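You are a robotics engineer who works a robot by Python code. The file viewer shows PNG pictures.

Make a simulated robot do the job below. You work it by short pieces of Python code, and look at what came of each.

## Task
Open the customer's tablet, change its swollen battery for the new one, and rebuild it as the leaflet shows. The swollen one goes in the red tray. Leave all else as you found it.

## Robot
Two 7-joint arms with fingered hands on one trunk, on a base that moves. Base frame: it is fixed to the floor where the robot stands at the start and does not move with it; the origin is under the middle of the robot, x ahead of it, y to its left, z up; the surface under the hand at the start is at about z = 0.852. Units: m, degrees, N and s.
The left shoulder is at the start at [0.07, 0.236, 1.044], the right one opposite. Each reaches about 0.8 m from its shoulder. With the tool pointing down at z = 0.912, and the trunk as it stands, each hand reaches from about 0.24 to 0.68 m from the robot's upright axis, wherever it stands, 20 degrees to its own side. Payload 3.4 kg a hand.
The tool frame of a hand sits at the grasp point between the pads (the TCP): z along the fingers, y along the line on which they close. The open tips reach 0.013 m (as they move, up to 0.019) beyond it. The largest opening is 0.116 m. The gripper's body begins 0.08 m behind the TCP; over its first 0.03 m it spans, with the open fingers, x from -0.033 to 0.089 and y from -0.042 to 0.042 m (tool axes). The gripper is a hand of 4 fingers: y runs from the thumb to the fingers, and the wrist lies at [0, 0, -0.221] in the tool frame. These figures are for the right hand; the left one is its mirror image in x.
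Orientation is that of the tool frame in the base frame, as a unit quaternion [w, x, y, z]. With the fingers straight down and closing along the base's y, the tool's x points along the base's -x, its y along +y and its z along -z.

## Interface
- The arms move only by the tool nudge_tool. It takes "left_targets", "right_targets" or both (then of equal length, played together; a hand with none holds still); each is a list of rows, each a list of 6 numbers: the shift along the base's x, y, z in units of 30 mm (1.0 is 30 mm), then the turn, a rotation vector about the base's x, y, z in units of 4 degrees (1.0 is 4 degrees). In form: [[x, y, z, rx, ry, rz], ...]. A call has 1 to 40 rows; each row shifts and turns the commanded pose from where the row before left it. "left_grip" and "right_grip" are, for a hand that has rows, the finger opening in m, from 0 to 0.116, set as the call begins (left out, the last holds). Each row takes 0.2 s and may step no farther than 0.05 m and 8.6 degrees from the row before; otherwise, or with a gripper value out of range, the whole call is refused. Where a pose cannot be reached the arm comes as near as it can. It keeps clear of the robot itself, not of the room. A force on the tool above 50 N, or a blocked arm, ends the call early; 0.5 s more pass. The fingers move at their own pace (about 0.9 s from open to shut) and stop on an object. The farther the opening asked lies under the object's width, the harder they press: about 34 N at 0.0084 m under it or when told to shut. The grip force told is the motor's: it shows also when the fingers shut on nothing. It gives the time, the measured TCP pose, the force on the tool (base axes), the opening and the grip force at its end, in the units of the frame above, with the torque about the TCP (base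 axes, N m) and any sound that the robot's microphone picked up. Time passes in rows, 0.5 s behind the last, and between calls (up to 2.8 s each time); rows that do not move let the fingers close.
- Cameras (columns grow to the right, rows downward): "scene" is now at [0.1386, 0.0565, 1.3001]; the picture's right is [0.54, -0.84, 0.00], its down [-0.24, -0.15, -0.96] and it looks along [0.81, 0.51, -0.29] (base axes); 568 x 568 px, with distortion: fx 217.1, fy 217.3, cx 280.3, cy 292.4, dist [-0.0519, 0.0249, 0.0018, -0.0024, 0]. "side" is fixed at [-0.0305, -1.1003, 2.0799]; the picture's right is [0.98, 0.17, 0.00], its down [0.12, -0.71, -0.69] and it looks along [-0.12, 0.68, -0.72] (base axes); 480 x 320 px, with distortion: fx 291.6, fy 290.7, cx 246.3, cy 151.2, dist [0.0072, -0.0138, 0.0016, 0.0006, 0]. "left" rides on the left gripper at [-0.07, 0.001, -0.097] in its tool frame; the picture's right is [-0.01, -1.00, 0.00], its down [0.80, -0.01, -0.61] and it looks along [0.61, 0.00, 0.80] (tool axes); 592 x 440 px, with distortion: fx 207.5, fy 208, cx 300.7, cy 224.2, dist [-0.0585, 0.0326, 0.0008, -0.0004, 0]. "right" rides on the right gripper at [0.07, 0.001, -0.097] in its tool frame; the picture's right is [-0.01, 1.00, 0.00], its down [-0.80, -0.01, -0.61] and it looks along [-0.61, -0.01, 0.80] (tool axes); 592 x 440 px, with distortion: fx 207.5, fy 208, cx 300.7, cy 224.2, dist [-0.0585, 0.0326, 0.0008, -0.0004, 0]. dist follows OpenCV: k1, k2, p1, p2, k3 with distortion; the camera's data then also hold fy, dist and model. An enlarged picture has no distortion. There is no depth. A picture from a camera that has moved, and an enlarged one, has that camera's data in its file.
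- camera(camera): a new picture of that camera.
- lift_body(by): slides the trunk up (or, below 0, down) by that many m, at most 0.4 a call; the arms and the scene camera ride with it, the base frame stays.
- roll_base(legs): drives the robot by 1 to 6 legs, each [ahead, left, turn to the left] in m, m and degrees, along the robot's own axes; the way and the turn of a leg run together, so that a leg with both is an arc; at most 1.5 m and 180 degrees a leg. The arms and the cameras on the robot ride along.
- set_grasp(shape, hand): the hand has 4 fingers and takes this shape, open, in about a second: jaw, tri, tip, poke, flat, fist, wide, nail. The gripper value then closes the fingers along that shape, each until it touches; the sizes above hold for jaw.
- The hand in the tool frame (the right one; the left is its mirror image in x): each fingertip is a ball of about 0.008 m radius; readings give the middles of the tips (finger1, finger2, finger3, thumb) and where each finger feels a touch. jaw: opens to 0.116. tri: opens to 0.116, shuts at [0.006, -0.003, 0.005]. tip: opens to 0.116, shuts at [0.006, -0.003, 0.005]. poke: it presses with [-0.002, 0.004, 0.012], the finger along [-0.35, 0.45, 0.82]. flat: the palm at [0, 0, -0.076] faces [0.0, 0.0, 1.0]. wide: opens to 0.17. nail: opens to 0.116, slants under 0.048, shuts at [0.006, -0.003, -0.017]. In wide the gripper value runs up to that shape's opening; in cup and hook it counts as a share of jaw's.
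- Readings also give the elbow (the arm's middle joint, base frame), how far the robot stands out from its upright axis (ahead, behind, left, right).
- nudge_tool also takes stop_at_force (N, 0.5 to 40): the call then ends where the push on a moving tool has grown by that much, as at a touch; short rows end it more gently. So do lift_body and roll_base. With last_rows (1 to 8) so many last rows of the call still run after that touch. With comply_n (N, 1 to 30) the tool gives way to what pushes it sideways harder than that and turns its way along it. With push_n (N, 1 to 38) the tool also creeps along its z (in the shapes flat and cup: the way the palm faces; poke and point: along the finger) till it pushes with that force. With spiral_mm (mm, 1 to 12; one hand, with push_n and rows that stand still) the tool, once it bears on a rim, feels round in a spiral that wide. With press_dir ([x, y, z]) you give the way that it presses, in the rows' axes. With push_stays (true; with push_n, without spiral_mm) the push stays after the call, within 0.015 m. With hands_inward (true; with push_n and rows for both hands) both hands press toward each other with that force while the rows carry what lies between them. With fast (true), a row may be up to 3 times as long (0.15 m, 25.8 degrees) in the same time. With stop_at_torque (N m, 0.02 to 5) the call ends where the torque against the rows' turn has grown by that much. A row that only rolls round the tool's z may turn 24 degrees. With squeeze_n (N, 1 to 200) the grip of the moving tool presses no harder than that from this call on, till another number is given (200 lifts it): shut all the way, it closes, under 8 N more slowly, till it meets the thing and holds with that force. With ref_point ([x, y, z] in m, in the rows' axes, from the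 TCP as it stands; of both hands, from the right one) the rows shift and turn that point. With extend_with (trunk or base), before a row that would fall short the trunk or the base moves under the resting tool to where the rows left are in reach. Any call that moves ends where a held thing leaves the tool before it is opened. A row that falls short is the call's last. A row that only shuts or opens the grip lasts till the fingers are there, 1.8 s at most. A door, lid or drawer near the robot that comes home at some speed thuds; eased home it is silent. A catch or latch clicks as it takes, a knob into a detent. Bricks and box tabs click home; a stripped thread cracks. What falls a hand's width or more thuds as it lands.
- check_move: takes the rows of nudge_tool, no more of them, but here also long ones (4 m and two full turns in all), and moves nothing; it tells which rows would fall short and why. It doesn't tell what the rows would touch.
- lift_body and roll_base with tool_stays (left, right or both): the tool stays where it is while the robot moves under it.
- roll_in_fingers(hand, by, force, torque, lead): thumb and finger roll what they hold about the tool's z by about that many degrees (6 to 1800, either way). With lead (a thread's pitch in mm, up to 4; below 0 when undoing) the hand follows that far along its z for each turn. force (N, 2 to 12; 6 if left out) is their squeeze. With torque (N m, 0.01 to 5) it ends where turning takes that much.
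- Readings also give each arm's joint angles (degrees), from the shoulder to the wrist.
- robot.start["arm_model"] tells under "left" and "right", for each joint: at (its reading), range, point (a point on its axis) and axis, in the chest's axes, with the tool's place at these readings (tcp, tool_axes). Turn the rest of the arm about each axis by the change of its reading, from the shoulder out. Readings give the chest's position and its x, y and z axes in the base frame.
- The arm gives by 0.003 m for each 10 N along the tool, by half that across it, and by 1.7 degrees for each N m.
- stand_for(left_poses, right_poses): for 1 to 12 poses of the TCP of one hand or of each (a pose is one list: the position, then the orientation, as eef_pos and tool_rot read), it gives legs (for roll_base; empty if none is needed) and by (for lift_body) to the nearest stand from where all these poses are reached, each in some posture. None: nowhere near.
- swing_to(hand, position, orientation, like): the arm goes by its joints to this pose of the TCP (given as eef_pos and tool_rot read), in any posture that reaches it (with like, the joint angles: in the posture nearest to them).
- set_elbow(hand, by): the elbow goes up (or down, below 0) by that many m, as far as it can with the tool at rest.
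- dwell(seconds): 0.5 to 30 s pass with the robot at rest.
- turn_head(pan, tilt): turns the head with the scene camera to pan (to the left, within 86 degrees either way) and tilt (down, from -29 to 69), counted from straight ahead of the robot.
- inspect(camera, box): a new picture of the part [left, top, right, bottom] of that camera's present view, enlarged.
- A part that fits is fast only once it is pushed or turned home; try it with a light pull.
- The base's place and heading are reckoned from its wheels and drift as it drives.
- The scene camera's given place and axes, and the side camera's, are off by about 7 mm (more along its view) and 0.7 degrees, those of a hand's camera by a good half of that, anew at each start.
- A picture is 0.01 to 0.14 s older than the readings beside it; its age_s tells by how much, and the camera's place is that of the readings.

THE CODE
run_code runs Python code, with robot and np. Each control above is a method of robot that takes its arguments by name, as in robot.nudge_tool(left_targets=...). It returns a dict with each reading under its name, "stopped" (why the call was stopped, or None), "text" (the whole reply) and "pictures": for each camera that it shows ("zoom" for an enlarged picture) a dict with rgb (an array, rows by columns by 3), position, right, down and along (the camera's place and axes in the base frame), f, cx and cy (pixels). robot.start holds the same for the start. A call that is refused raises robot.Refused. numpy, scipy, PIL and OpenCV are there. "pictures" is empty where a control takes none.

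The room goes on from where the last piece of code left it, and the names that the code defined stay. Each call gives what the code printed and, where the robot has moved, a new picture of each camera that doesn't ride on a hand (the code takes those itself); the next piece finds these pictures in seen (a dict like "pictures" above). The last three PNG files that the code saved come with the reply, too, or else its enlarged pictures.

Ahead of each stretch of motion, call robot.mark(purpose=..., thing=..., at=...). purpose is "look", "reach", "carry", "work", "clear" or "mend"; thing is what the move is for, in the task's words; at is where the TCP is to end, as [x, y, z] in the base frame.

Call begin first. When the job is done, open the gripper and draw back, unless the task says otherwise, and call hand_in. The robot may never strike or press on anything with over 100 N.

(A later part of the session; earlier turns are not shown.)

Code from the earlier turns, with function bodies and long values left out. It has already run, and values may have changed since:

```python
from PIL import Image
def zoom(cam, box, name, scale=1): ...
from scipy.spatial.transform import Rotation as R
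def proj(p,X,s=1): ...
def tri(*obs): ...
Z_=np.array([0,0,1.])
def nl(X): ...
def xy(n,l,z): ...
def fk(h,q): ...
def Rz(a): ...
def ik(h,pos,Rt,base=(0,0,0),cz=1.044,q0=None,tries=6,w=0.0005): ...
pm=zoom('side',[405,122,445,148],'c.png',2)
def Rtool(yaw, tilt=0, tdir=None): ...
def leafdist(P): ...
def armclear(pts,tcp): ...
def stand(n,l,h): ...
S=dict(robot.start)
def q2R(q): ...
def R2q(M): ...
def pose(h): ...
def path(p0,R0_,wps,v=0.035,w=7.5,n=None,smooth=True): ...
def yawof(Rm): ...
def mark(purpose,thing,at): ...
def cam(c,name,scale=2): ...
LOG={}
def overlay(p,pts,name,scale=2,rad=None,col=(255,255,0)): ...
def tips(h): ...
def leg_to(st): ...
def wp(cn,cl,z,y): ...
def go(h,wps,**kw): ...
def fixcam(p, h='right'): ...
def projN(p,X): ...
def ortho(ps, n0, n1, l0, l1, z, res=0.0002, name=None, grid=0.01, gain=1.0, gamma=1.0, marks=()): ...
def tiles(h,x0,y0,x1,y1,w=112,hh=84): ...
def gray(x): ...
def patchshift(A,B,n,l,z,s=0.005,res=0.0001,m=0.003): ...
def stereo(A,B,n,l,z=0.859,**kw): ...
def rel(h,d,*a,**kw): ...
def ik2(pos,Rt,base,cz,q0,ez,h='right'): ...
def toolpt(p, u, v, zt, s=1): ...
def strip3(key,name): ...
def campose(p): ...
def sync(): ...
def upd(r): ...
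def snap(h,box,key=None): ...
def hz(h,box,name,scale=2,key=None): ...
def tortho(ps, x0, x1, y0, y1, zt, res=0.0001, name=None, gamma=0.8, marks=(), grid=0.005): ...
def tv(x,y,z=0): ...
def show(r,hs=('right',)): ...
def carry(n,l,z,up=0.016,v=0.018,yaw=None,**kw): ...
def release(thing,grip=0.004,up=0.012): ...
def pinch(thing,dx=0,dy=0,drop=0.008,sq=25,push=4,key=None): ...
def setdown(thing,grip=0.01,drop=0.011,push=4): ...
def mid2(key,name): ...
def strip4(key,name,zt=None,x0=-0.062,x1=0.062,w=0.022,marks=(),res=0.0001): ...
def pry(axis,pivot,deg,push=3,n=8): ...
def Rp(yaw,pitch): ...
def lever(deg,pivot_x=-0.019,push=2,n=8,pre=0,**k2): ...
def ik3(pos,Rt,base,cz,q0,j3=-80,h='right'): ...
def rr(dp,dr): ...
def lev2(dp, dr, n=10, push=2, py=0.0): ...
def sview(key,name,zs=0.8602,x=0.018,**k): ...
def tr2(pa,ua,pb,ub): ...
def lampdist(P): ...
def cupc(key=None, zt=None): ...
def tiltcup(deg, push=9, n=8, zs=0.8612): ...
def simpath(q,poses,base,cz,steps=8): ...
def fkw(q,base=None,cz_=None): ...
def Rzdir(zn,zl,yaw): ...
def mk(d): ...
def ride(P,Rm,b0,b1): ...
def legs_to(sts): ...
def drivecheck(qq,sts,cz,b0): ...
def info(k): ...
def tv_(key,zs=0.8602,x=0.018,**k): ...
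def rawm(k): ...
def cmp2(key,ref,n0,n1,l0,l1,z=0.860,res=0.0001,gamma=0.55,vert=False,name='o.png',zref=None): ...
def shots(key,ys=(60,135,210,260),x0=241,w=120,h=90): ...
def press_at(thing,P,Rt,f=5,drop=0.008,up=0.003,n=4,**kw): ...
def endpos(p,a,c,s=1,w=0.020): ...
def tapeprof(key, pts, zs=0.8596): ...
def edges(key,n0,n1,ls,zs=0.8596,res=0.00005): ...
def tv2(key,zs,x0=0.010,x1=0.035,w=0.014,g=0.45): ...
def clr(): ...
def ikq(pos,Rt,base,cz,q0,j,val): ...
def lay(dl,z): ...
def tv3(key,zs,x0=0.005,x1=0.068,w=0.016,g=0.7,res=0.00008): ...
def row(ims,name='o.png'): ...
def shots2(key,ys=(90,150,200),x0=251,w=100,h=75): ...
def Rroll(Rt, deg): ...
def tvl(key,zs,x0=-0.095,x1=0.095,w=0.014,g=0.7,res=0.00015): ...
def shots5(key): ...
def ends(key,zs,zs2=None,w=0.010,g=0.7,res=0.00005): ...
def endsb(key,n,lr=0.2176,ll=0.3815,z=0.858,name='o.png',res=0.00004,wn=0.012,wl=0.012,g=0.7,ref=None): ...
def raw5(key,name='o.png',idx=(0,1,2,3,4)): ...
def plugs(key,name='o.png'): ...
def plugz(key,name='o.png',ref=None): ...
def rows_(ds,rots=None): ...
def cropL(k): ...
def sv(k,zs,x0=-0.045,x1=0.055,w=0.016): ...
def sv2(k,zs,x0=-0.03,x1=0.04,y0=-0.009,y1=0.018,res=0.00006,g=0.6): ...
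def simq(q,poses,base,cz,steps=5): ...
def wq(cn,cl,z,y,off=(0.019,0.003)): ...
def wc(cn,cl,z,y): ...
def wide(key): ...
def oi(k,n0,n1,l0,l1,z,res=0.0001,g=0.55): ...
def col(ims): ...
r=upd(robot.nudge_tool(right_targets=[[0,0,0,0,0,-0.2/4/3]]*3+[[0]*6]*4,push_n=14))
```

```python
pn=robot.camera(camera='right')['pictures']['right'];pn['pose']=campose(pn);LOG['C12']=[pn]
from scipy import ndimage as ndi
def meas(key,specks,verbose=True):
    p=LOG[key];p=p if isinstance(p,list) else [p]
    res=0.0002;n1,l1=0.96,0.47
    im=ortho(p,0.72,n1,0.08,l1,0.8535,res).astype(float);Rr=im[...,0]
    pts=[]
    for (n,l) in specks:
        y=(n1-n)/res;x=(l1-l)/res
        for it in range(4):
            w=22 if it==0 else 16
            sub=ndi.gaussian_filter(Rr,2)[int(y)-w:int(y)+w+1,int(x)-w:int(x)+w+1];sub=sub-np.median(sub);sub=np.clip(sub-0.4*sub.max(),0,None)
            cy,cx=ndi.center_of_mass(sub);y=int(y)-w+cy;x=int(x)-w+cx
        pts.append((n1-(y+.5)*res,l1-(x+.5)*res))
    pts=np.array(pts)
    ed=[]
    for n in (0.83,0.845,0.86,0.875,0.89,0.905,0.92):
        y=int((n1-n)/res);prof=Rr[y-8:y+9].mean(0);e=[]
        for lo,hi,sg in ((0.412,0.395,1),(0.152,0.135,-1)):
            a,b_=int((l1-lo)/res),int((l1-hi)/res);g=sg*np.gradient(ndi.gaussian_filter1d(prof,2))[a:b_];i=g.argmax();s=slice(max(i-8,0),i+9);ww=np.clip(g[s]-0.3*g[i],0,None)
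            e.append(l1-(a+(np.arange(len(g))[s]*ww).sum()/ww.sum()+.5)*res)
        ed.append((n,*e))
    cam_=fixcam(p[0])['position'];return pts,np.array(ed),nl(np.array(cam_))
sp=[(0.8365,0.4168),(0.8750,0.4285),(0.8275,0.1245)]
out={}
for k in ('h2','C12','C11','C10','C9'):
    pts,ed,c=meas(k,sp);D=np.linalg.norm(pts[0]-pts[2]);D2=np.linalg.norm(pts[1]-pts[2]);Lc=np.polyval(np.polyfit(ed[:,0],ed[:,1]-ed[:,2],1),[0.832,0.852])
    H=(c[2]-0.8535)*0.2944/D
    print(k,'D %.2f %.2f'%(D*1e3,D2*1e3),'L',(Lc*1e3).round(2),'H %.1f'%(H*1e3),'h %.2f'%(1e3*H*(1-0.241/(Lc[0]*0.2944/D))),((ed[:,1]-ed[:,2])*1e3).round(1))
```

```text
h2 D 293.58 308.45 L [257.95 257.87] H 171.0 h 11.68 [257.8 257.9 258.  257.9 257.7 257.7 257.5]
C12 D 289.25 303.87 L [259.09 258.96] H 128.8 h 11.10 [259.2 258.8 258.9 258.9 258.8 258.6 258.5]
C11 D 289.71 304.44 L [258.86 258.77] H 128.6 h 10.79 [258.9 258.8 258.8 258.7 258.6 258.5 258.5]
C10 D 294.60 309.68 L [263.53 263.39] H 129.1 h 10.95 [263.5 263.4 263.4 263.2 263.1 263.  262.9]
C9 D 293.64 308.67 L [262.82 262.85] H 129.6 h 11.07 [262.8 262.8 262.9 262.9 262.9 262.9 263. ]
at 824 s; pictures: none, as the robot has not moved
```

```python
def find(o,path,d=0):
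    if d>3: return
    if isinstance(o,str):
        if 'heard' in o: print(path,[l for l in o.split('\n') if 'heard' in l or l.startswith('t:')])
    elif isinstance(o,dict):
        for k,v in list(o.items())[:400]: find(v,path+'.'+str(k),d+1)
    elif isinstance(o,(list,tuple)) and len(o)<400:
        for i,v in enumerate(o): find(v,path+'[%d]'%i,d+1)
for k,v in list(globals().items()):
    if k not in('LOG','__builtins__'): find(v,k)
print(S['text'])
import linecache
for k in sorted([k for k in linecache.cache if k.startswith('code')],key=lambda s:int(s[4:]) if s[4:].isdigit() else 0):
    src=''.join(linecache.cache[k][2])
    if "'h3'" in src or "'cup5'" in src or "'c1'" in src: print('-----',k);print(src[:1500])
```

```text
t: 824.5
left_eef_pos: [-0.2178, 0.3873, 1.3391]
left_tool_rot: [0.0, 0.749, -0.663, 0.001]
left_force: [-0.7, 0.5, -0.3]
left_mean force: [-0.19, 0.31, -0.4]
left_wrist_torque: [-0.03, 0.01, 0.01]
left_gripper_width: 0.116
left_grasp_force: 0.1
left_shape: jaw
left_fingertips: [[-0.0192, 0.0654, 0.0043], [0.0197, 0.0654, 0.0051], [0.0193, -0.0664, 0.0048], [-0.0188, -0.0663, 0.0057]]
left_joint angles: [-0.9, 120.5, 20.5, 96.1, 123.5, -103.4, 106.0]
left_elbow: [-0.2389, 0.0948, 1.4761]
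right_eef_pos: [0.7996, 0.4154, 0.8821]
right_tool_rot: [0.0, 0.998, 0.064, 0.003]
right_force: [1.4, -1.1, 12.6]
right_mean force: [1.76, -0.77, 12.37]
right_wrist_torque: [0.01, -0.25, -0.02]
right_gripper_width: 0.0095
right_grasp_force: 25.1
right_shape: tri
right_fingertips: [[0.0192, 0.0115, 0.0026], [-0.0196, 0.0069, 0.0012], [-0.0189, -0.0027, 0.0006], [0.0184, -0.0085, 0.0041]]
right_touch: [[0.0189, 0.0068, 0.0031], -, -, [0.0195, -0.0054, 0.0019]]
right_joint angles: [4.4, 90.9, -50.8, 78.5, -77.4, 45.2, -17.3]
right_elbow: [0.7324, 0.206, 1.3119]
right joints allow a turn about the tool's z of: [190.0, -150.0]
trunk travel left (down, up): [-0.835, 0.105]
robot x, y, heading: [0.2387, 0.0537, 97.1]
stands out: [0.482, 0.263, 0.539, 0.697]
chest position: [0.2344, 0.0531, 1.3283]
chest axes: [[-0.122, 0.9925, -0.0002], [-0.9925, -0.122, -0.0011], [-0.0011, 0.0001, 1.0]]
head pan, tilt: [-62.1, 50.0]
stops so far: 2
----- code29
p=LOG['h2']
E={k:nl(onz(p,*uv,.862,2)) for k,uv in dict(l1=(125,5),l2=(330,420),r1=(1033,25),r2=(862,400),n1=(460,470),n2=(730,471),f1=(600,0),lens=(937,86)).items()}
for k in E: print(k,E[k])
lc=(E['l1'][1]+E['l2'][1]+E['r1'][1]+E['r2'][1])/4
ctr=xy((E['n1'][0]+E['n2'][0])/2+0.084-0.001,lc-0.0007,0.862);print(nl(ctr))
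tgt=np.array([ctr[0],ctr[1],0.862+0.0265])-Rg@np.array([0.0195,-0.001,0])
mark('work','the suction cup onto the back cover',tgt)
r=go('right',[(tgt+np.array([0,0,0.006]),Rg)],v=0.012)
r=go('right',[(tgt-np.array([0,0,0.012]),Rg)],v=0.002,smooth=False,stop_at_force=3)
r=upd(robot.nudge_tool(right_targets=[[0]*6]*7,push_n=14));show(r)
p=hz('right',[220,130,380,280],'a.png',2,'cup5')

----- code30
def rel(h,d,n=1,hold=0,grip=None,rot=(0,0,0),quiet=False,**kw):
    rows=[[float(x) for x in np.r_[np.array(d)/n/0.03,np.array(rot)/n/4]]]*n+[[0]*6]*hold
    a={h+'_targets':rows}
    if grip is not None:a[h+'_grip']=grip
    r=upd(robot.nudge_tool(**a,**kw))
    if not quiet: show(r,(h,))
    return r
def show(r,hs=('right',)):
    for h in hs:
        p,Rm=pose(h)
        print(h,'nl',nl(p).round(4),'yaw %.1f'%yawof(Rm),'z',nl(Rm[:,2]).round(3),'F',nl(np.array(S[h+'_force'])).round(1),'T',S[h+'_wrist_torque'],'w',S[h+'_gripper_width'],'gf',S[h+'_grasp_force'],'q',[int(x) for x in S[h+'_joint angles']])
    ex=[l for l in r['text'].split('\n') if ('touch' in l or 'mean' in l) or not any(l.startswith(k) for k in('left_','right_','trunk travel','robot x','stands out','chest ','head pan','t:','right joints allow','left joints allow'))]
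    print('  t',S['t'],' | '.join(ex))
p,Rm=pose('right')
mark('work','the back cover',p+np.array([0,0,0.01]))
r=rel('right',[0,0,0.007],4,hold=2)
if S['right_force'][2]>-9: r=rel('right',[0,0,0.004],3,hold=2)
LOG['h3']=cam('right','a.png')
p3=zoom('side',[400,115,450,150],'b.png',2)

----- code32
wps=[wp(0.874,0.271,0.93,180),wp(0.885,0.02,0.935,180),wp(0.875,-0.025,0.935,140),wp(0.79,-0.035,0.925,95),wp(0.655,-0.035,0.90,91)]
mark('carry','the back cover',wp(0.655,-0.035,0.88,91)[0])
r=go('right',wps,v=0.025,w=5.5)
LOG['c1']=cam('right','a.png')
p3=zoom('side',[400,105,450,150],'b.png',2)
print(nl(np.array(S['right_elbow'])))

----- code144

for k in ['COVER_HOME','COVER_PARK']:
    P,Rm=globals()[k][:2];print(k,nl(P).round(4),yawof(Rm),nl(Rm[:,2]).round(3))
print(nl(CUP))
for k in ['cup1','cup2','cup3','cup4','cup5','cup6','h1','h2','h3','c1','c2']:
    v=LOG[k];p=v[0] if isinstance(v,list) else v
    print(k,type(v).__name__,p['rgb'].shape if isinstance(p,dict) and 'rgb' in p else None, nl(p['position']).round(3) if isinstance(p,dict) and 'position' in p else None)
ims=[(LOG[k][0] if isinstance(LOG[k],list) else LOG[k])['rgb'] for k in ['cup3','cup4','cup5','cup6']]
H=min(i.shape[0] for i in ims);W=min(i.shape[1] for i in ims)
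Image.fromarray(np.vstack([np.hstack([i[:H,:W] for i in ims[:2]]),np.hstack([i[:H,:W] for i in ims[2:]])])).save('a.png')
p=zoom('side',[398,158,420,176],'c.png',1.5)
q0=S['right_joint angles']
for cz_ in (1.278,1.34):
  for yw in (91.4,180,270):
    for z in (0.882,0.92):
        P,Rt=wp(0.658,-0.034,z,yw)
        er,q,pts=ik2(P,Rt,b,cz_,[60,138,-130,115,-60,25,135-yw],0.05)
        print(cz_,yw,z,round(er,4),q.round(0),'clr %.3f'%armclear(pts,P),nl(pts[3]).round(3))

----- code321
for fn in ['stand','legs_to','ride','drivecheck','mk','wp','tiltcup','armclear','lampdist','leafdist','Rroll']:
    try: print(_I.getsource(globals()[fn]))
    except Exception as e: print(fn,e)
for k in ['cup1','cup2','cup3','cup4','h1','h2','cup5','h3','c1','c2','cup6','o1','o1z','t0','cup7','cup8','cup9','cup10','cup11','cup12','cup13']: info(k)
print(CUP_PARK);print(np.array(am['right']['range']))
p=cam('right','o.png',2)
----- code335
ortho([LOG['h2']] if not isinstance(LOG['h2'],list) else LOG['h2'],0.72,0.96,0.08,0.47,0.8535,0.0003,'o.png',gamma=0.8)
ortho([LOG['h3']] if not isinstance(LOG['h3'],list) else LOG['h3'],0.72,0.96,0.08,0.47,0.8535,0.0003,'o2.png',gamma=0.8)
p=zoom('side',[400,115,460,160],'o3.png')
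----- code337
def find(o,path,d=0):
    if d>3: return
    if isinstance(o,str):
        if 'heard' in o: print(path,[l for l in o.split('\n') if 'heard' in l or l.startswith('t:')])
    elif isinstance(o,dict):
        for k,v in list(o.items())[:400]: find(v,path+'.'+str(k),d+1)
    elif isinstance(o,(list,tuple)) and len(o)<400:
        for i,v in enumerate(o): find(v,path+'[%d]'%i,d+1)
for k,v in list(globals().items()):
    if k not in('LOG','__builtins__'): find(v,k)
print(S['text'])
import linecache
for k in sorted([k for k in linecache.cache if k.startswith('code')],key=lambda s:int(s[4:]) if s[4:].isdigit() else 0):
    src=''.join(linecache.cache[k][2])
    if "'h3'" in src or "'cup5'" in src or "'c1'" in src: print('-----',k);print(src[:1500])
at 824 s; pictures: none, as the robot has not moved
```

```python
mark('work','cover',pose('right')[0]+0.002*Z_)
r=rel('right',[0,0,0.0045],3,hold=3)
for i in range(3):
    F=nl(np.array(S['right_mean force']))
    if 'pop' in r['text'] or F[2]<-2.2: break
    r=rel('right',[0,0,0.001],1,hold=3)
wide('C13')
def hh(k):
    pts,ed,c=meas(k,sp);D=np.linalg.norm(pts[0]-pts[2]);Lc=np.polyval(np.polyfit(ed[:,0],ed[:,1]-ed[:,2],1),0.832);H=(c[2]-0.8535)*0.2944/D
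    print(k,'H %.1f'%(H*1e3),'h %.2f'%(1e3*H*(1-0.241/(Lc*0.2944/D))))
hh('C13')
p=zoom('side',[405,125,453,157],'o3.png')
```

```text
right nl [0.8568 0.2791 0.8829] yaw 177.7 z [-0.003 -0.001 -1.   ] F [ 1.  -0.3  3.5] T [0.03, -0.07, 0.03] w 0.0091 gf 24.6 q [4, 91, -50, 78, -76, 45, -17] elb 0.20
  t 825.7 right_mean force: [0.52, -0.58, 4.57] | right_touch: [[0.0189, 0.0075, 0.0027], -, -, [0.0196, -0.0051, 0.0039]]
right nl [0.8569 0.279  0.883 ] yaw 177.8 z [-0.004 -0.002 -1.   ] F [-0.   0.5  2.4] T [0.02, -0.02, 0.02] w 0.0091 gf 24.9 q [4, 91, -51, 78, -76, 45, -18] elb 0.20
  t 826.6 right_mean force: [0.4, 0.26, 2.38] | right_touch: [[0.0202, 0.0061, 0.0028], -, -, [0.0192, -0.0055, 0.0047]]
right nl [0.8584 0.2769 0.8834] yaw 177.9 z [-0.005 -0.003 -1.   ] F [0.2 0.8 1. ] T [0.05, 0.02, -0.02] w 0.009 gf 24.7 q [4, 91, -51, 79, -75, 45, -18] elb 0.20
  t 827.5 right_mean force: [0.07, 0.74, 0.44] | right_touch: [[0.0187, 0.0074, 0.0026], -, -, [0.0192, -0.0054, 0.0034]]
right nl [0.8585 0.2768 0.8834] yaw 177.9 z [-0.005 -0.003 -1.   ] F [0.2 0.4 0.1] T [-0.01, -0.01, 0.0] w 0.009 gf 25.0 q [4, 91, -51, 79, -75, 45, -18] elb 0.20
  t 828.4 right_mean force: [0.21, -0.01, -0.04] | right_touch: [[0.0197, 0.0074, 0.0033], -, -, [0.0197, -0.0042, 0.0042]]
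C13 H 129.3 h 11.03
at 828 s; pictures: scene, side, o3.png
```

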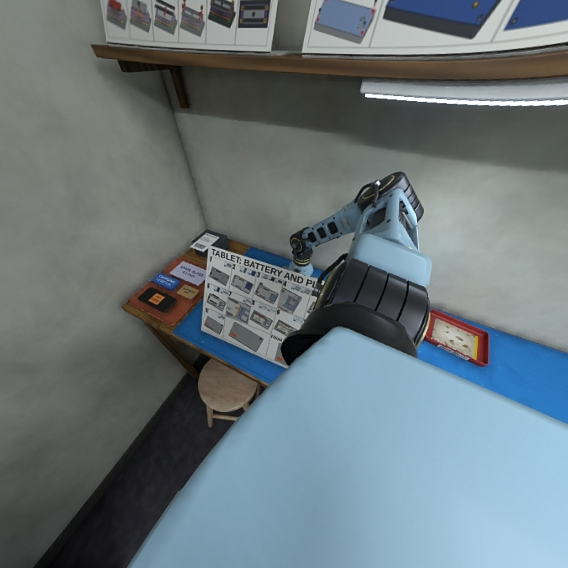

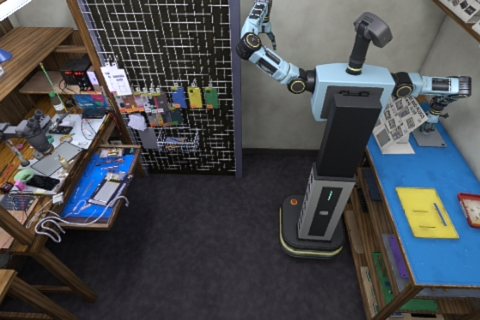

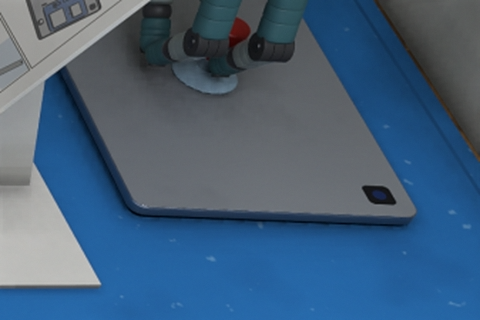

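```python
for i in range(2):
    r=rel('right',[0,0,0.0012],1,hold=4)
    F=nl(np.array(S['right_mean force']))
    if 'pop' in r['text'] or F[2]<-2.2: break
wide('C14');hh('C14')
p=zoom('side',[405,125,453,157],'o3.png')
```

```text
right nl [0.8576 0.2773 0.8847] yaw 177.8 z [-0.007 -0.003 -1.   ] F [ 1.6  0.4 -0.3] T [0.03, 0.05, -0.02] w 0.009 gf 24.7 q [4, 91, -51, 79, -75, 45, -18] elb 0.20
  t 829.5 right_mean force: [0.41, -0.38, -0.33] | right_touch: [[0.0183, 0.0067, 0.0029], -, -, [0.0189, -0.0054, 0.0038]]
right nl [0.857  0.2784 0.8867] yaw 177.8 z [-0.006 -0.003 -1.   ] F [ 0.2 -0.1 -0.5] T [0.0, -0.01, 0.0] w 0.009 gf 24.8 q [4, 92, -50, 79, -75, 45, -18] elb 0.20
  t 830.6 right_mean force: [0.03, 0.22, -0.73] | right_touch: [[0.0185, 0.0072, 0.0032], -, -, [0.0189, -0.0056, 0.0046]]
C14 H 132.0 h 13.44
at 831 s; pictures: scene, side, o3.png
```

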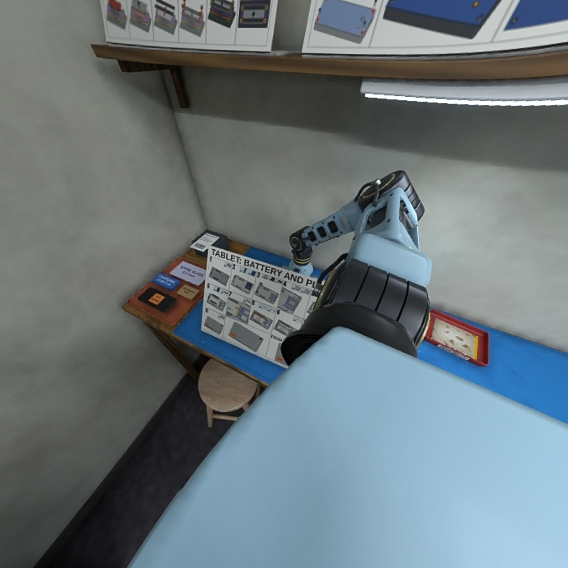

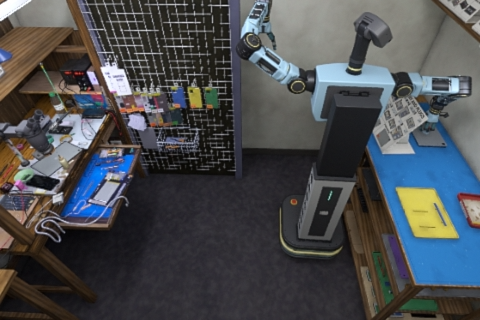

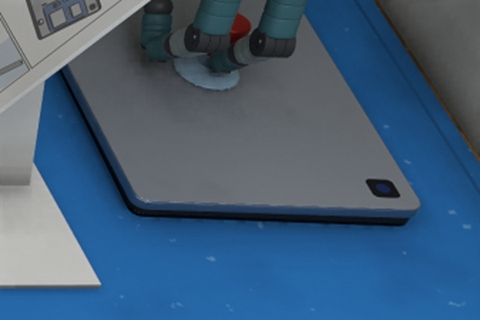

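```python
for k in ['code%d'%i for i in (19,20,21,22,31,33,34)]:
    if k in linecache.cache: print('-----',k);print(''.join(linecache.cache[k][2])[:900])
p=zoom('side',[412,148,454,162],'o3.png',2)
```

```text
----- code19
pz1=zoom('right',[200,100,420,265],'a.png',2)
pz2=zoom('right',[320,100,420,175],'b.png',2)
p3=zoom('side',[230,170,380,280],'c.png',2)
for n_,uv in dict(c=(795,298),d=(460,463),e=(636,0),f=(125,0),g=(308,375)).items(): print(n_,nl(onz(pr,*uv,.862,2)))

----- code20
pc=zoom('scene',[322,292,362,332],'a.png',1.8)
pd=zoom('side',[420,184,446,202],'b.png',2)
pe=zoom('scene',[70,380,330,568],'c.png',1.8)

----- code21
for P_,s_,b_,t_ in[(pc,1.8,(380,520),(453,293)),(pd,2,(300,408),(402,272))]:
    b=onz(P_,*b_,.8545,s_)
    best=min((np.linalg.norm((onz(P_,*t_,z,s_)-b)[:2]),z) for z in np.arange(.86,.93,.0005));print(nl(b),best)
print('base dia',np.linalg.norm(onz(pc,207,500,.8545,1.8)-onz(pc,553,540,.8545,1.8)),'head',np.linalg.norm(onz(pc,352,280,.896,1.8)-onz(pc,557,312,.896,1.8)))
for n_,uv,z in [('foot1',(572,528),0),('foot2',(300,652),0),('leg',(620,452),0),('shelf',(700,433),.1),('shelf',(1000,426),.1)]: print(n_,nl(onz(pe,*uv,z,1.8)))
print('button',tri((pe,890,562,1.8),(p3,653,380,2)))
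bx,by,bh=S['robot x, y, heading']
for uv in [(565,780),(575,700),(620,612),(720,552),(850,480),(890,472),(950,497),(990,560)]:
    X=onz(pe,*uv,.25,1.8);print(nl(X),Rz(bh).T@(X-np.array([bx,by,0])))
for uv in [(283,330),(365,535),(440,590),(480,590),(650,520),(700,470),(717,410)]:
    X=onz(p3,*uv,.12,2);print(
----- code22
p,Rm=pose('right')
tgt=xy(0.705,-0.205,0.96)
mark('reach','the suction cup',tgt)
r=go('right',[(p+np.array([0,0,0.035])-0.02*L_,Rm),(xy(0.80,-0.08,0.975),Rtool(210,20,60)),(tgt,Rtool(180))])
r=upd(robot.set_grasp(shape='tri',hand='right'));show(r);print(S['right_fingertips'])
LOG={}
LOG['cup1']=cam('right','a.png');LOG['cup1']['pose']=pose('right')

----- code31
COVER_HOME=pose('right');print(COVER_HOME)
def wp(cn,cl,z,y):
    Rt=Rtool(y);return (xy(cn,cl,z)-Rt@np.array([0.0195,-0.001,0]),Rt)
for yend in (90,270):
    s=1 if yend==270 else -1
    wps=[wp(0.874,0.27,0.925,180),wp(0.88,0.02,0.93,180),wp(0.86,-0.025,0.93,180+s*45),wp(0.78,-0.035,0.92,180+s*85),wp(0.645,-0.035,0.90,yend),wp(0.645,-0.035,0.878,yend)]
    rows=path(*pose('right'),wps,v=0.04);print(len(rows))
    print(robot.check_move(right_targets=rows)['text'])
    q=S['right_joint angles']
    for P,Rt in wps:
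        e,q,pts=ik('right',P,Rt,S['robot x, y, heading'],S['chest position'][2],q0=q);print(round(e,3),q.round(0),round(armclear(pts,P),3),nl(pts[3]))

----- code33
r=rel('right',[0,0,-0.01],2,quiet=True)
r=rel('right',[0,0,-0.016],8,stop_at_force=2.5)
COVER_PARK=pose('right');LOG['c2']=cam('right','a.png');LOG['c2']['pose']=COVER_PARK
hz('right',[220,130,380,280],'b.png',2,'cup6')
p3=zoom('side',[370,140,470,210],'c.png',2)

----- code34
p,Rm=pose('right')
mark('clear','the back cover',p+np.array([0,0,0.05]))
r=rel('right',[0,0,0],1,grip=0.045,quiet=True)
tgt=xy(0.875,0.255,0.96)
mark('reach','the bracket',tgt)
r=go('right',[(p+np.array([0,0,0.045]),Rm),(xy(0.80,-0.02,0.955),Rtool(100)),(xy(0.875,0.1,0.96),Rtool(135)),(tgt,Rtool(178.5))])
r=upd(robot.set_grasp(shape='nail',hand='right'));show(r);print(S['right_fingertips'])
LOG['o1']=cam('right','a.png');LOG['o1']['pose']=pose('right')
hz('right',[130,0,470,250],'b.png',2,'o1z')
at 831 s; pictures: o3.png
```

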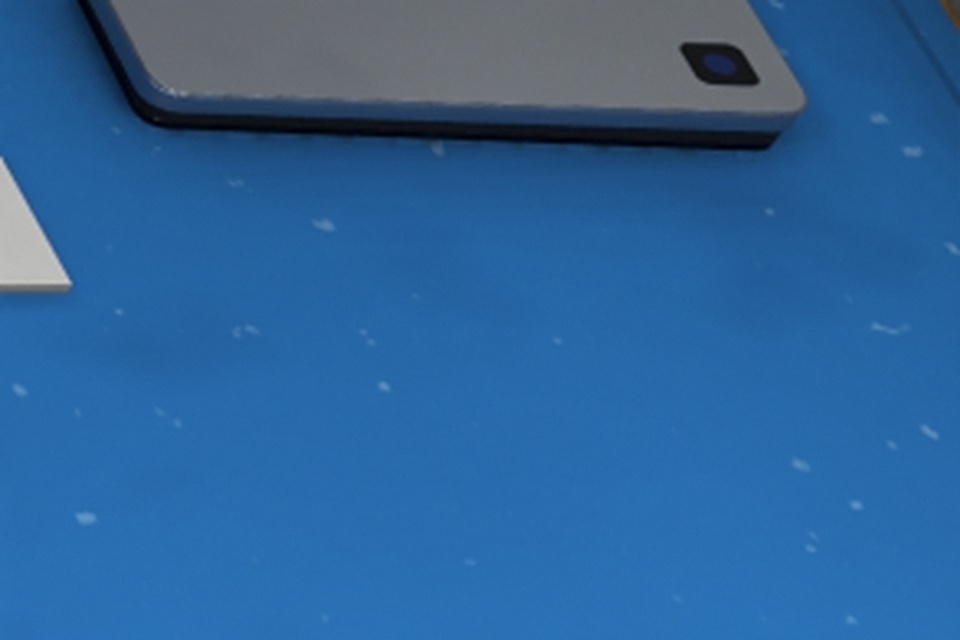

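```python
mark('work','cover',pose('right')[0]-0.004*Z_)
r=rel('right',[0,0,-0.005],4,stop_at_force=2.0)
r=upd(robot.nudge_tool(right_targets=[[0]*6]*4,push_n=22,spiral_mm=1.5));show(r)
wide('C15');hh('C15')
p=zoom('side',[412,138,454,162],'o3.png',2)
```

```text
right nl [0.8579 0.277  0.8829] yaw 177.8 z [-0.006 -0.003 -1.   ] F [ 0.6  0.5 -0.7] T [0.06, 0.01, 0.02] w 0.009 gf 24.7 q [4, 91, -51, 79, -75, 45, -18] elb 0.20
  t 832.1 right_touch: [[0.0188, 0.0076, 0.0029], -, -, [0.0195, -0.0043, 0.0037]] | stopped in row 4 (right hand): the force on the tool changed by as much as was asked
right nl [0.8577 0.2777 0.8806] yaw 177.7 z [ 0.138 -0.019 -0.99 ] F [ 0.4 -0.1  0.4] T [0.02, 0.01, 0.04] w 0.01 gf 25.2 q [3, 92, -50, 85, -93, 43, 0] elb 0.21
  t 849.0 right_mean force: [-0.51, 0.27, 5.45] | right_touch: [[0.019, 0.0072, 0.0024], -, -, [0.0195, -0.0036, 0.0029]] | the right tool went since the first touch: [0.0012, -0.0004, -0.0028]
C15 H 134.5 h 11.00
at 849 s; pictures: scene, side, o3.png
```

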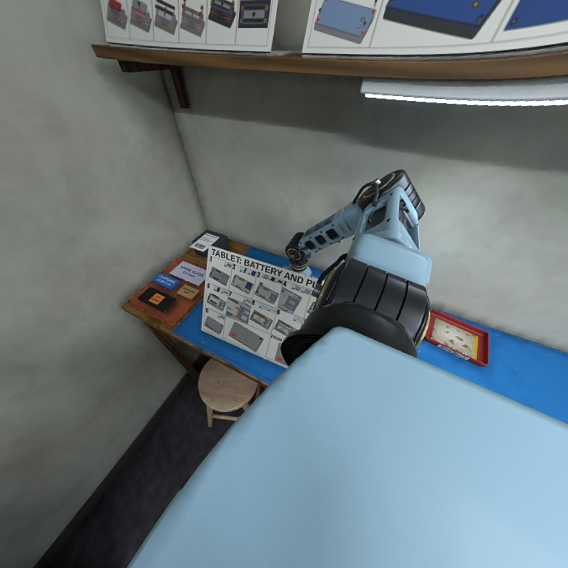

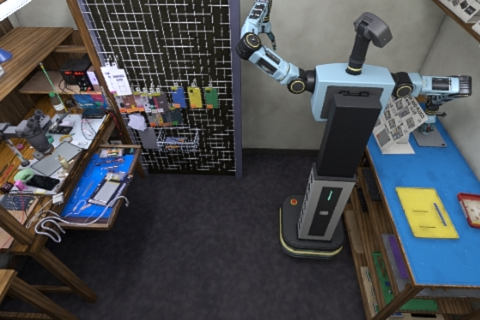

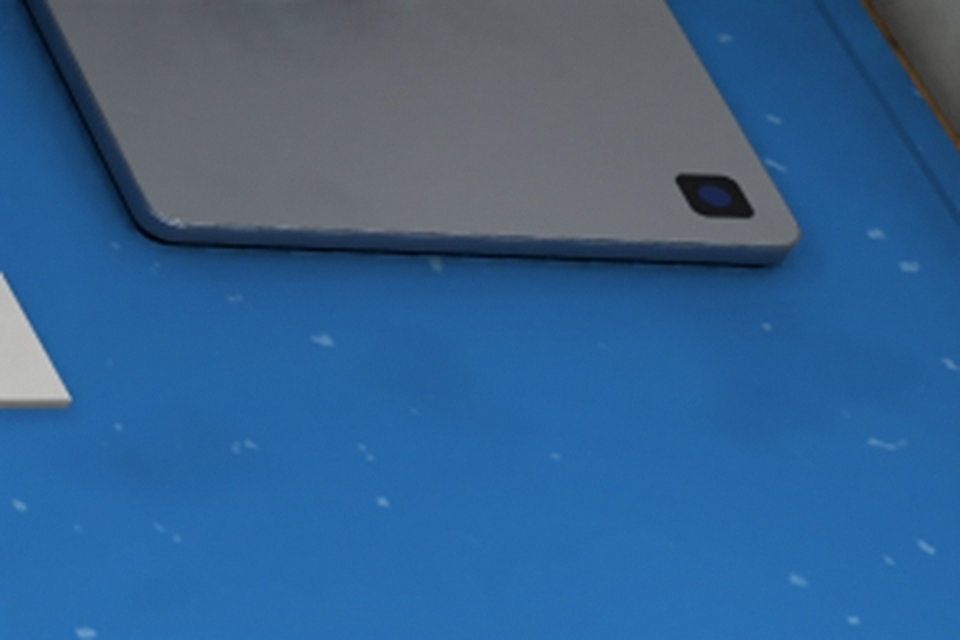

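```python
for k in ['pz1','pz2','pr','pc','pd','pe']:
    v=globals().get(k)
    if isinstance(v,dict) and 'rgb' in v: print(k,v['rgb'].shape,nl(np.array(v['position'])).round(3),nl(np.array(v['along'])).round(2),round(v['f']))
pics=[(k,v) for k,v in globals().items() if isinstance(v,dict) and 'rgb' in v and 'position' in v]
for k,v in pics: print(k,v['rgb'].shape,nl(np.array(v['position'])).round(3),nl(np.array(v['along'])).round(2),round(v['f']))
row([Image.fromarray(globals()[k]['rgb']) for k in ('pz1','pz2')],'o.png')
```

```text
pz1 (444, 592, 3) [0.868 0.12  1.004] [ 0.    0.06 -1.  ] 544
pz2 (444, 592, 3) [0.868 0.12  1.004] [ 0.    0.06 -1.  ] 1180
pc (320, 480, 3) [-0.212 -1.08   2.08 ] [-0.01  0.69 -0.72] 292
pd (320, 480, 3) [-0.212 -1.08   2.08 ] [-0.01  0.69 -0.72] 4344
pe (568, 568, 3) [0.321 0.096 1.477] [ 0.59  0.26 -0.77] 931
pa (320, 480, 3) [-0.212 -1.08   2.08 ] [-0.01  0.69 -0.72] 929
v (568, 568, 3) [0.321 0.096 1.477] [ 0.59  0.26 -0.77] 931
pb (320, 480, 3) [-0.212 -1.08   2.08 ] [-0.01  0.69 -0.72] 1033
ps0 (320, 480, 3) [-0.212 -1.08   2.08 ] [-0.01  0.69 -0.72] 292
p1 (568, 568, 3) [0.329 0.029 1.478] [ 0.63  0.11 -0.77] 2460
p2 (568, 568, 3) [ 0.297 -0.079  1.477] [ 0.59 -0.26 -0.77] 217
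p3 (320, 480, 3) [-0.212 -1.08   2.08 ] [-0.01  0.69 -0.72] 3094
pl (568, 568, 3) [0.146 0.033 1.3  ] [ 0.88  0.37 -0.29] 672
pe (568, 568, 3) [0.321 0.096 1.477] [ 0.59  0.26 -0.77] 931
pm (320, 480, 3) [-0.212 -1.08   2.08 ] [-0.01  0.69 -0.72] 3496
p (320, 480, 3) [-0.212 -1.08   2.08 ] [-0.01  0.69 -0.72] 3325
pz1 (444, 592, 3) [0.868 0.12  1.004] [ 0.    0.06 -1.  ] 544
pz2 (444, 592, 3) [0.868 0.12  1.004] [ 0.    0.06 -1.  ] 1180
pc (320, 480, 3) [-0.212 -1.08   2.08 ] [-0.01  0.69 -0.72] 292
pd (320, 480, 3) [-0.212 -1.08   2.08 ] [-0.01  0.69 -0.72] 4344
P_ (320, 480, 3) [-0.212 -1.08   2.08 ] [-0.01  0.69 -0.72] 4344
ps_ (568, 568, 3) [0.321 0.1   1.568] [ 0.58  0.27 -0.77] 217
pn (440, 592, 3) [0.926 0.275 0.978] [-0.6   0.03 -0.8 ] 208
po (568, 568, 3) [0.321 0.1   1.48 ] [ 0.58  0.27 -0.77] 217
z1 (568, 568, 3) [0.318 0.1   1.479] [ 0.58  0.28 -0.77] 1221
z2 (568, 568, 3) [0.318 0.1   1.479] [ 0.58  0.28 -0.77] 1226
at 849 s; pictures: o.png
```

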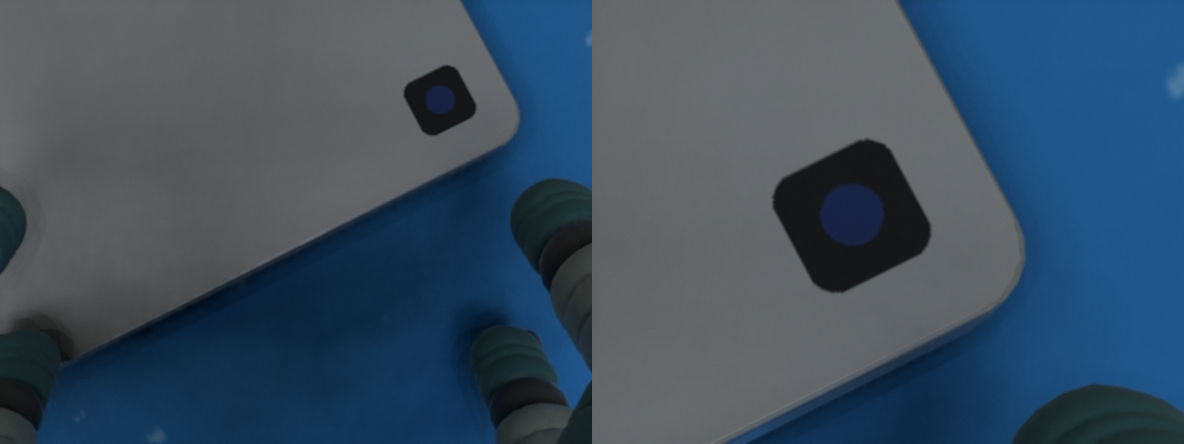

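```python
row([Image.fromarray(globals()[k]['rgb']) for k in ('pa','pb','pm','p3')],'o.png')
row([Image.fromarray(globals()[k]['rgb']) for k in ('p1','pl','z1')],'o2.png')
import os;print([ (f,int(os.path.getmtime(f))) for f in os.listdir('.') if f.endswith(('.png','.bmp','.npy','.pkl'))])
```

```text
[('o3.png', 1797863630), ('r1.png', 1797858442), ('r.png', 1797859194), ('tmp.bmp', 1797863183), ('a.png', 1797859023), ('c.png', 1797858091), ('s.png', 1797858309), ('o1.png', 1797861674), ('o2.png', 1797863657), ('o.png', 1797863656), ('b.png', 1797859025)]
at 849 s; pictures: o.png, o2.png
```

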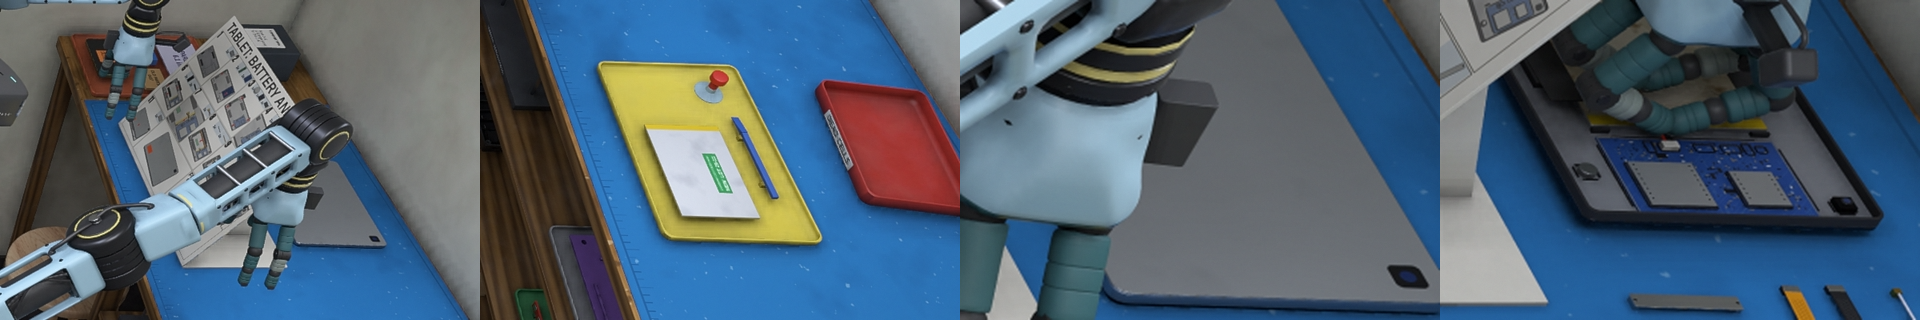

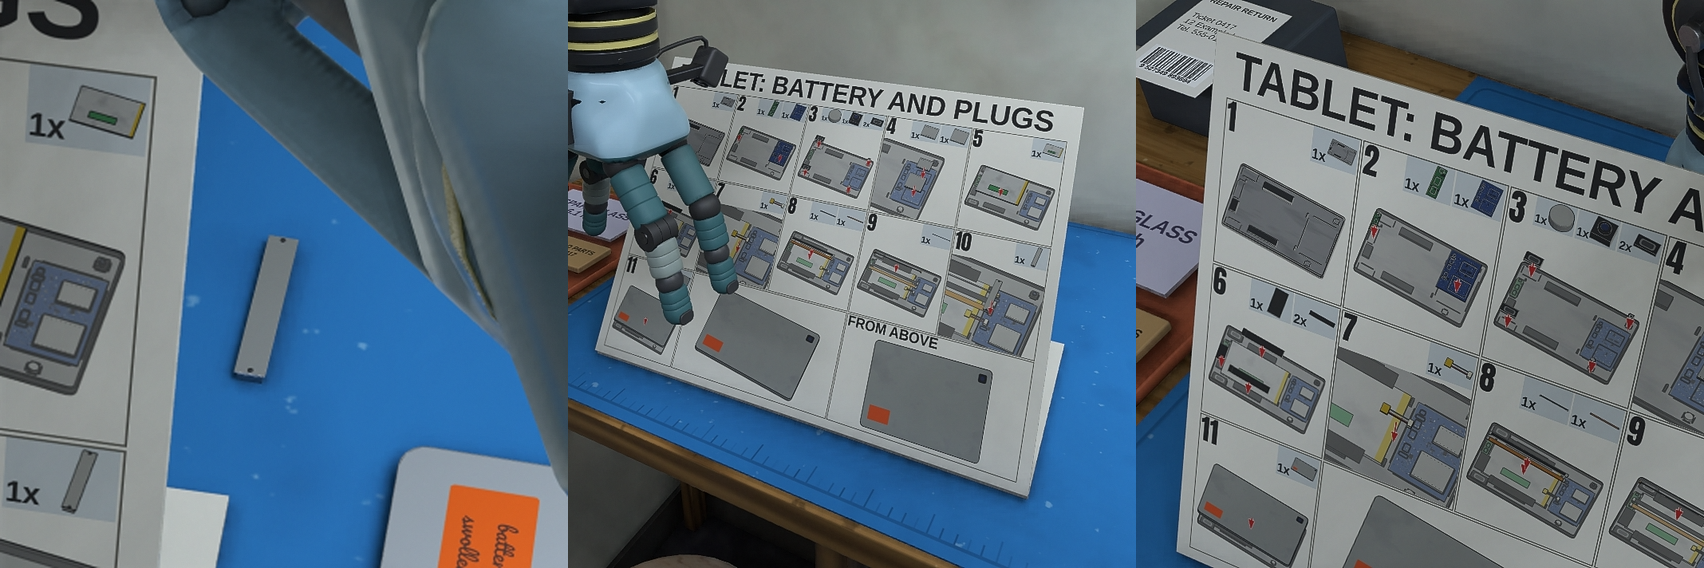

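```python
print({k:pm[k] for k in('f','cx','cy')})
r_=robot.inspect(camera='side',box=[410,132,450,159]);pnow=r_['pictures']['zoom'];print({k:pnow[k] for k in('f','cx','cy')},pnow['rgb'].shape)
def edgeimg(p,n0=0.78,n1=0.97,l0=0.135,l1=0.175):
    return ortho([p],n0,n1,l0,l1,0.853,0.0002)
a=edgeimg(pm);c=edgeimg(pnow)
W=np.vstack([np.rot90(a,-1),np.rot90(c,-1)]);Image.fromarray(W).resize((W.shape[1]*3//2,W.shape[0]*3//2),Image.LANCZOS).save('o.png')
A=Image.fromarray(pm['rgb']).crop((130,250,480,320)).resize((1400,280),Image.LANCZOS);C_=Image.fromarray(pnow['rgb']);C_.save('o2.png');A.save('o3.png')
```

```text
{'f': 3495.9, 'cx': -1899.5, 'cy': 356.6}
{'f': 3436.9, 'cx': -1922.1, 'cy': 229.7} (320, 480, 3)
at 849 s; pictures: o.png, o2.png, o3.png
```

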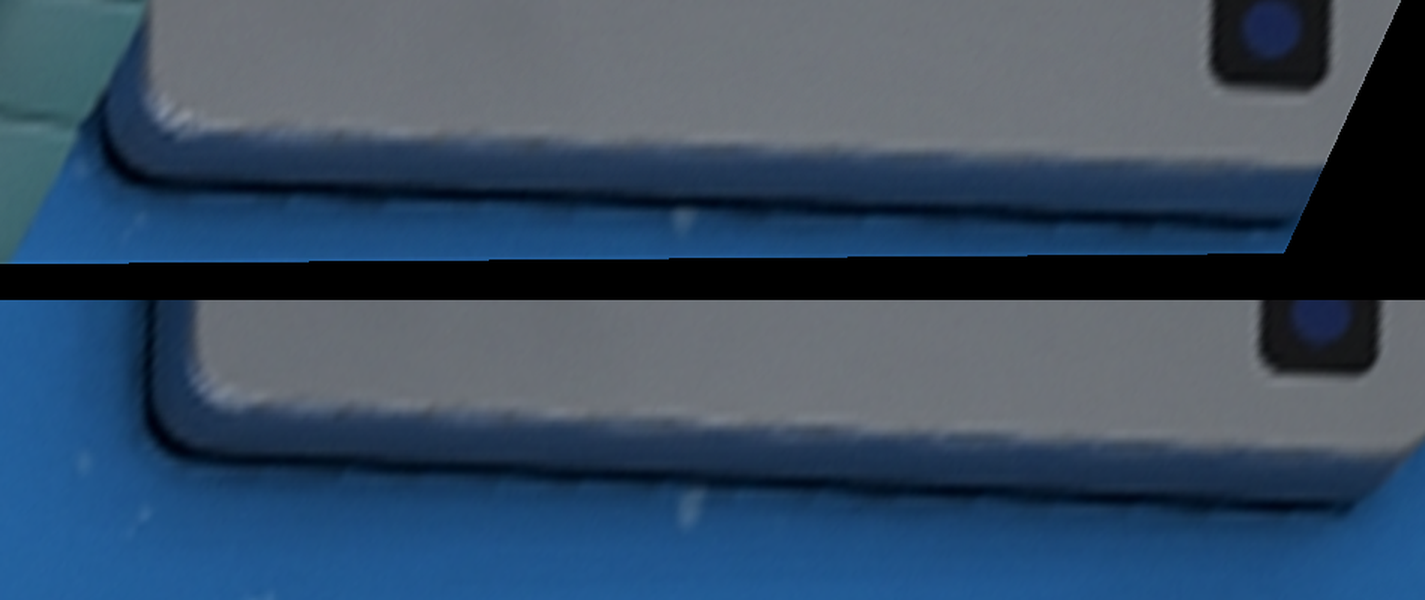

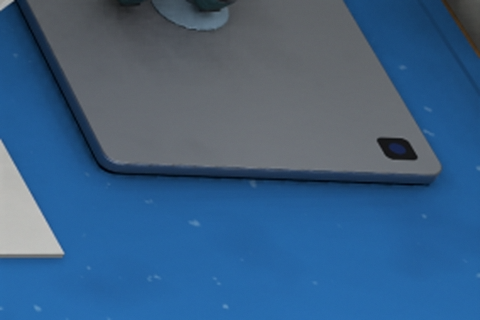

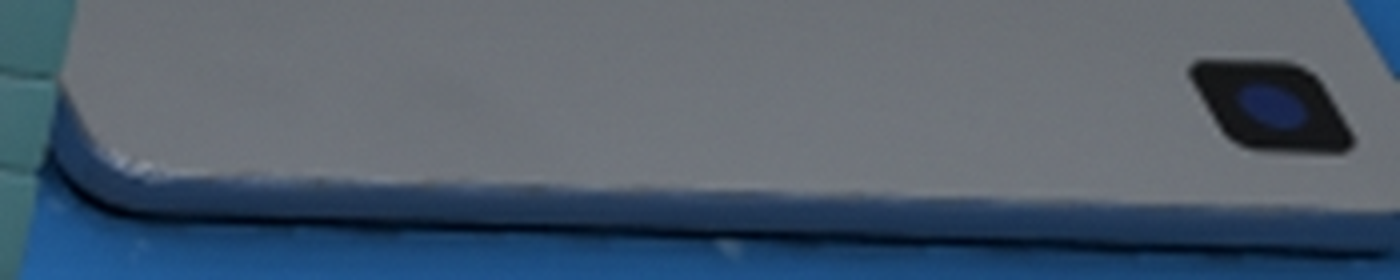

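```python
def prof(p,nr):
    im=ortho([p],0.78,0.97,0.130,0.175,0.853,0.0001).astype(float);B_=im[...,2];Rr=im[...,0]
    ns=0.97-(np.arange(im.shape[0])+.5)*0.0001;sel=np.where((ns>nr[0])&(ns<nr[1]))[0]
    pos=[]
    for y in sel:
        s=ndi.gaussian_filter1d(B_[y],4)[100:330];pos.append(100+s.argmin())
    co=np.polyfit(sel,pos,1);xs=np.arange(-130,60)
    P_=np.mean([[np.interp(np.polyval(co,y)+xs,np.arange(im.shape[1]),im[y,:,c]) for c in (0,2)] for y in sel],0)
    return xs*0.1,P_
for nr in ((0.815,0.86),(0.885,0.935)):
    for nm,p in (('old',pm),('now',pnow)):
        xs,P_=prof(p,nr);red,blue=P_
        top=np.interp(-(red[:15].mean()+red[90:100].mean())/2,-red[:100],xs[:100])
        sk=blue[85:100].mean();mat=blue[165:175].mean();mn=blue.min()
        i=blue.argmin();a_=np.interp(-(sk+mn)/2,-blue[95:i+1],xs[95:i+1]);b__=np.interp((mat+mn)/2,blue[i:170],xs[i:170])
        print(nr,nm,'top edge %.2f band %.2f..%.2f  total %.2f'%(top,a_,b__,b__-top),'min %.0f skirt %.0f mat %.0f'%(mn,sk,mat))
```

```text
(0.815, 0.86) old top edge -6.92 band -0.98..1.26  total 8.19 min 29 skirt 82 mat 111
(0.815, 0.86) now top edge -6.84 band -1.04..1.31  total 8.15 min 34 skirt 79 mat 104
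(0.885, 0.935) old top edge -7.31 band -1.00..1.24  total 8.55 min 34 skirt 84 mat 107
(0.885, 0.935) now top edge -7.14 band -1.00..1.27  total 8.41 min 34 skirt 79 mat 105
at 849 s; pictures: none, as the robot has not moved
```

```python
P,Rm=pose('right');Rt=Rtool(177.8)
rv=np.degrees(R.from_matrix(Rt@Rm.T).as_rotvec());piv=Rm@np.array([0.019,0.002,0.003]);print(rv)
mark('work','cover',P+piv-Rt@np.array([0.019,0.002,0.003]))
r=upd(robot.nudge_tool(right_targets=[[0,0,0]+[float(a) for a in rv/4/4]]*4+[[0]*6],ref_point=[float(a) for a in piv],push_n=5,press_dir=[0,0,-1]));show(r)
r=upd(robot.nudge_tool(right_targets=[[0]*6]*8,push_n=26));show(r);print(S['right_fingertips'])
wide('C16');hh('C16')
c=snap('right',[241,130,361,220],'C17');Image.fromarray(c['rgb']).save('o2.png')
```

```text
[-0.249   8.0157  0.0858]
right nl [0.8561 0.2782 0.8822] yaw 177.8 z [ 0.005 -0.001 -1.   ] F [ 0.  -1.5  6.2] T [-0.01, -0.1, -0.01] w 0.01 gf 25.2 q [4, 91, -50, 78, -76, 44, -17] elb 0.20
  t 850.5 right_touch: [[0.0182, 0.0062, 0.0026], -, -, [0.0189, -0.0042, 0.0031]]
right nl [0.8581 0.2772 0.8794] yaw 177.8 z [ 0.021  0.001 -1.   ] F [ 1.3 -0.3 23.6] T [-0.02, -0.45, 0.03] w 0.0108 gf 24.9 q [4, 90, -50, 77, -78, 44, -16] elb 0.19
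  t 852.2 right_mean force: [1.2, -0.64, 18.09] | right_touch: [[0.0189, 0.0076, 0.0027], -, -, [0.0184, -0.0036, 0.0017]]
[[0.0197, 0.0127, 0.003], [-0.0196, 0.0069, 0.0012], [-0.0189, -0.0027, 0.0006], [0.0191, -0.0072, 0.0022]]
C16 H 126.6 h 10.68
at 852 s; pictures: scene, side, o2.png
```

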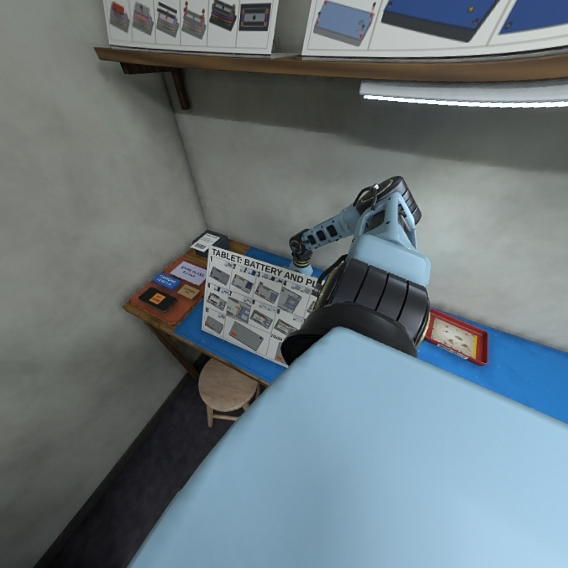

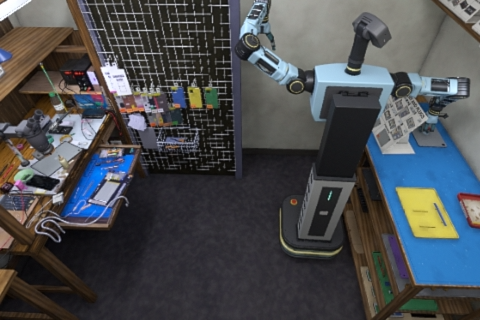

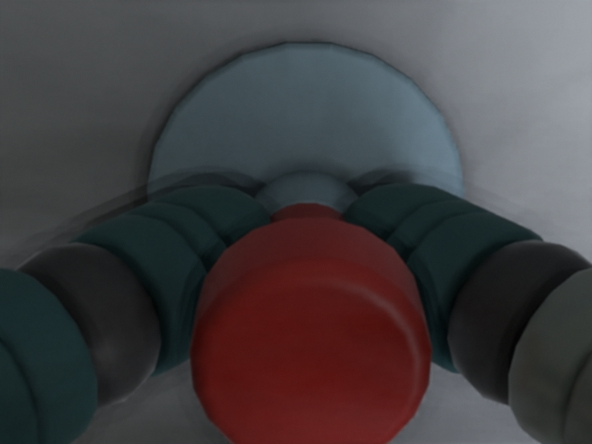

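```python
ps=[robot.inspect(camera='side',box=[408,128,444,152])['pictures']['zoom'] for i in range(4)]
pa_=dict(ps[0]);pa_['rgb']=np.mean([p['rgb'] for p in ps],0).astype(np.uint8)
Image.fromarray(pa_['rgb']).resize((1440,960),Image.LANCZOS).save('o.png')
im=ortho([pa_],0.775,0.83,0.15,0.36,0.853,0.00015,'o2.png',gamma=0.7)
pb_=robot.inspect(camera='side',box=[402,112,438,136])['pictures']['zoom'];Image.fromarray(pb_['rgb']).resize((960,640),Image.LANCZOS).save('o3.png')
```

```text
at 852 s; pictures: o.png, o2.png, o3.png
```

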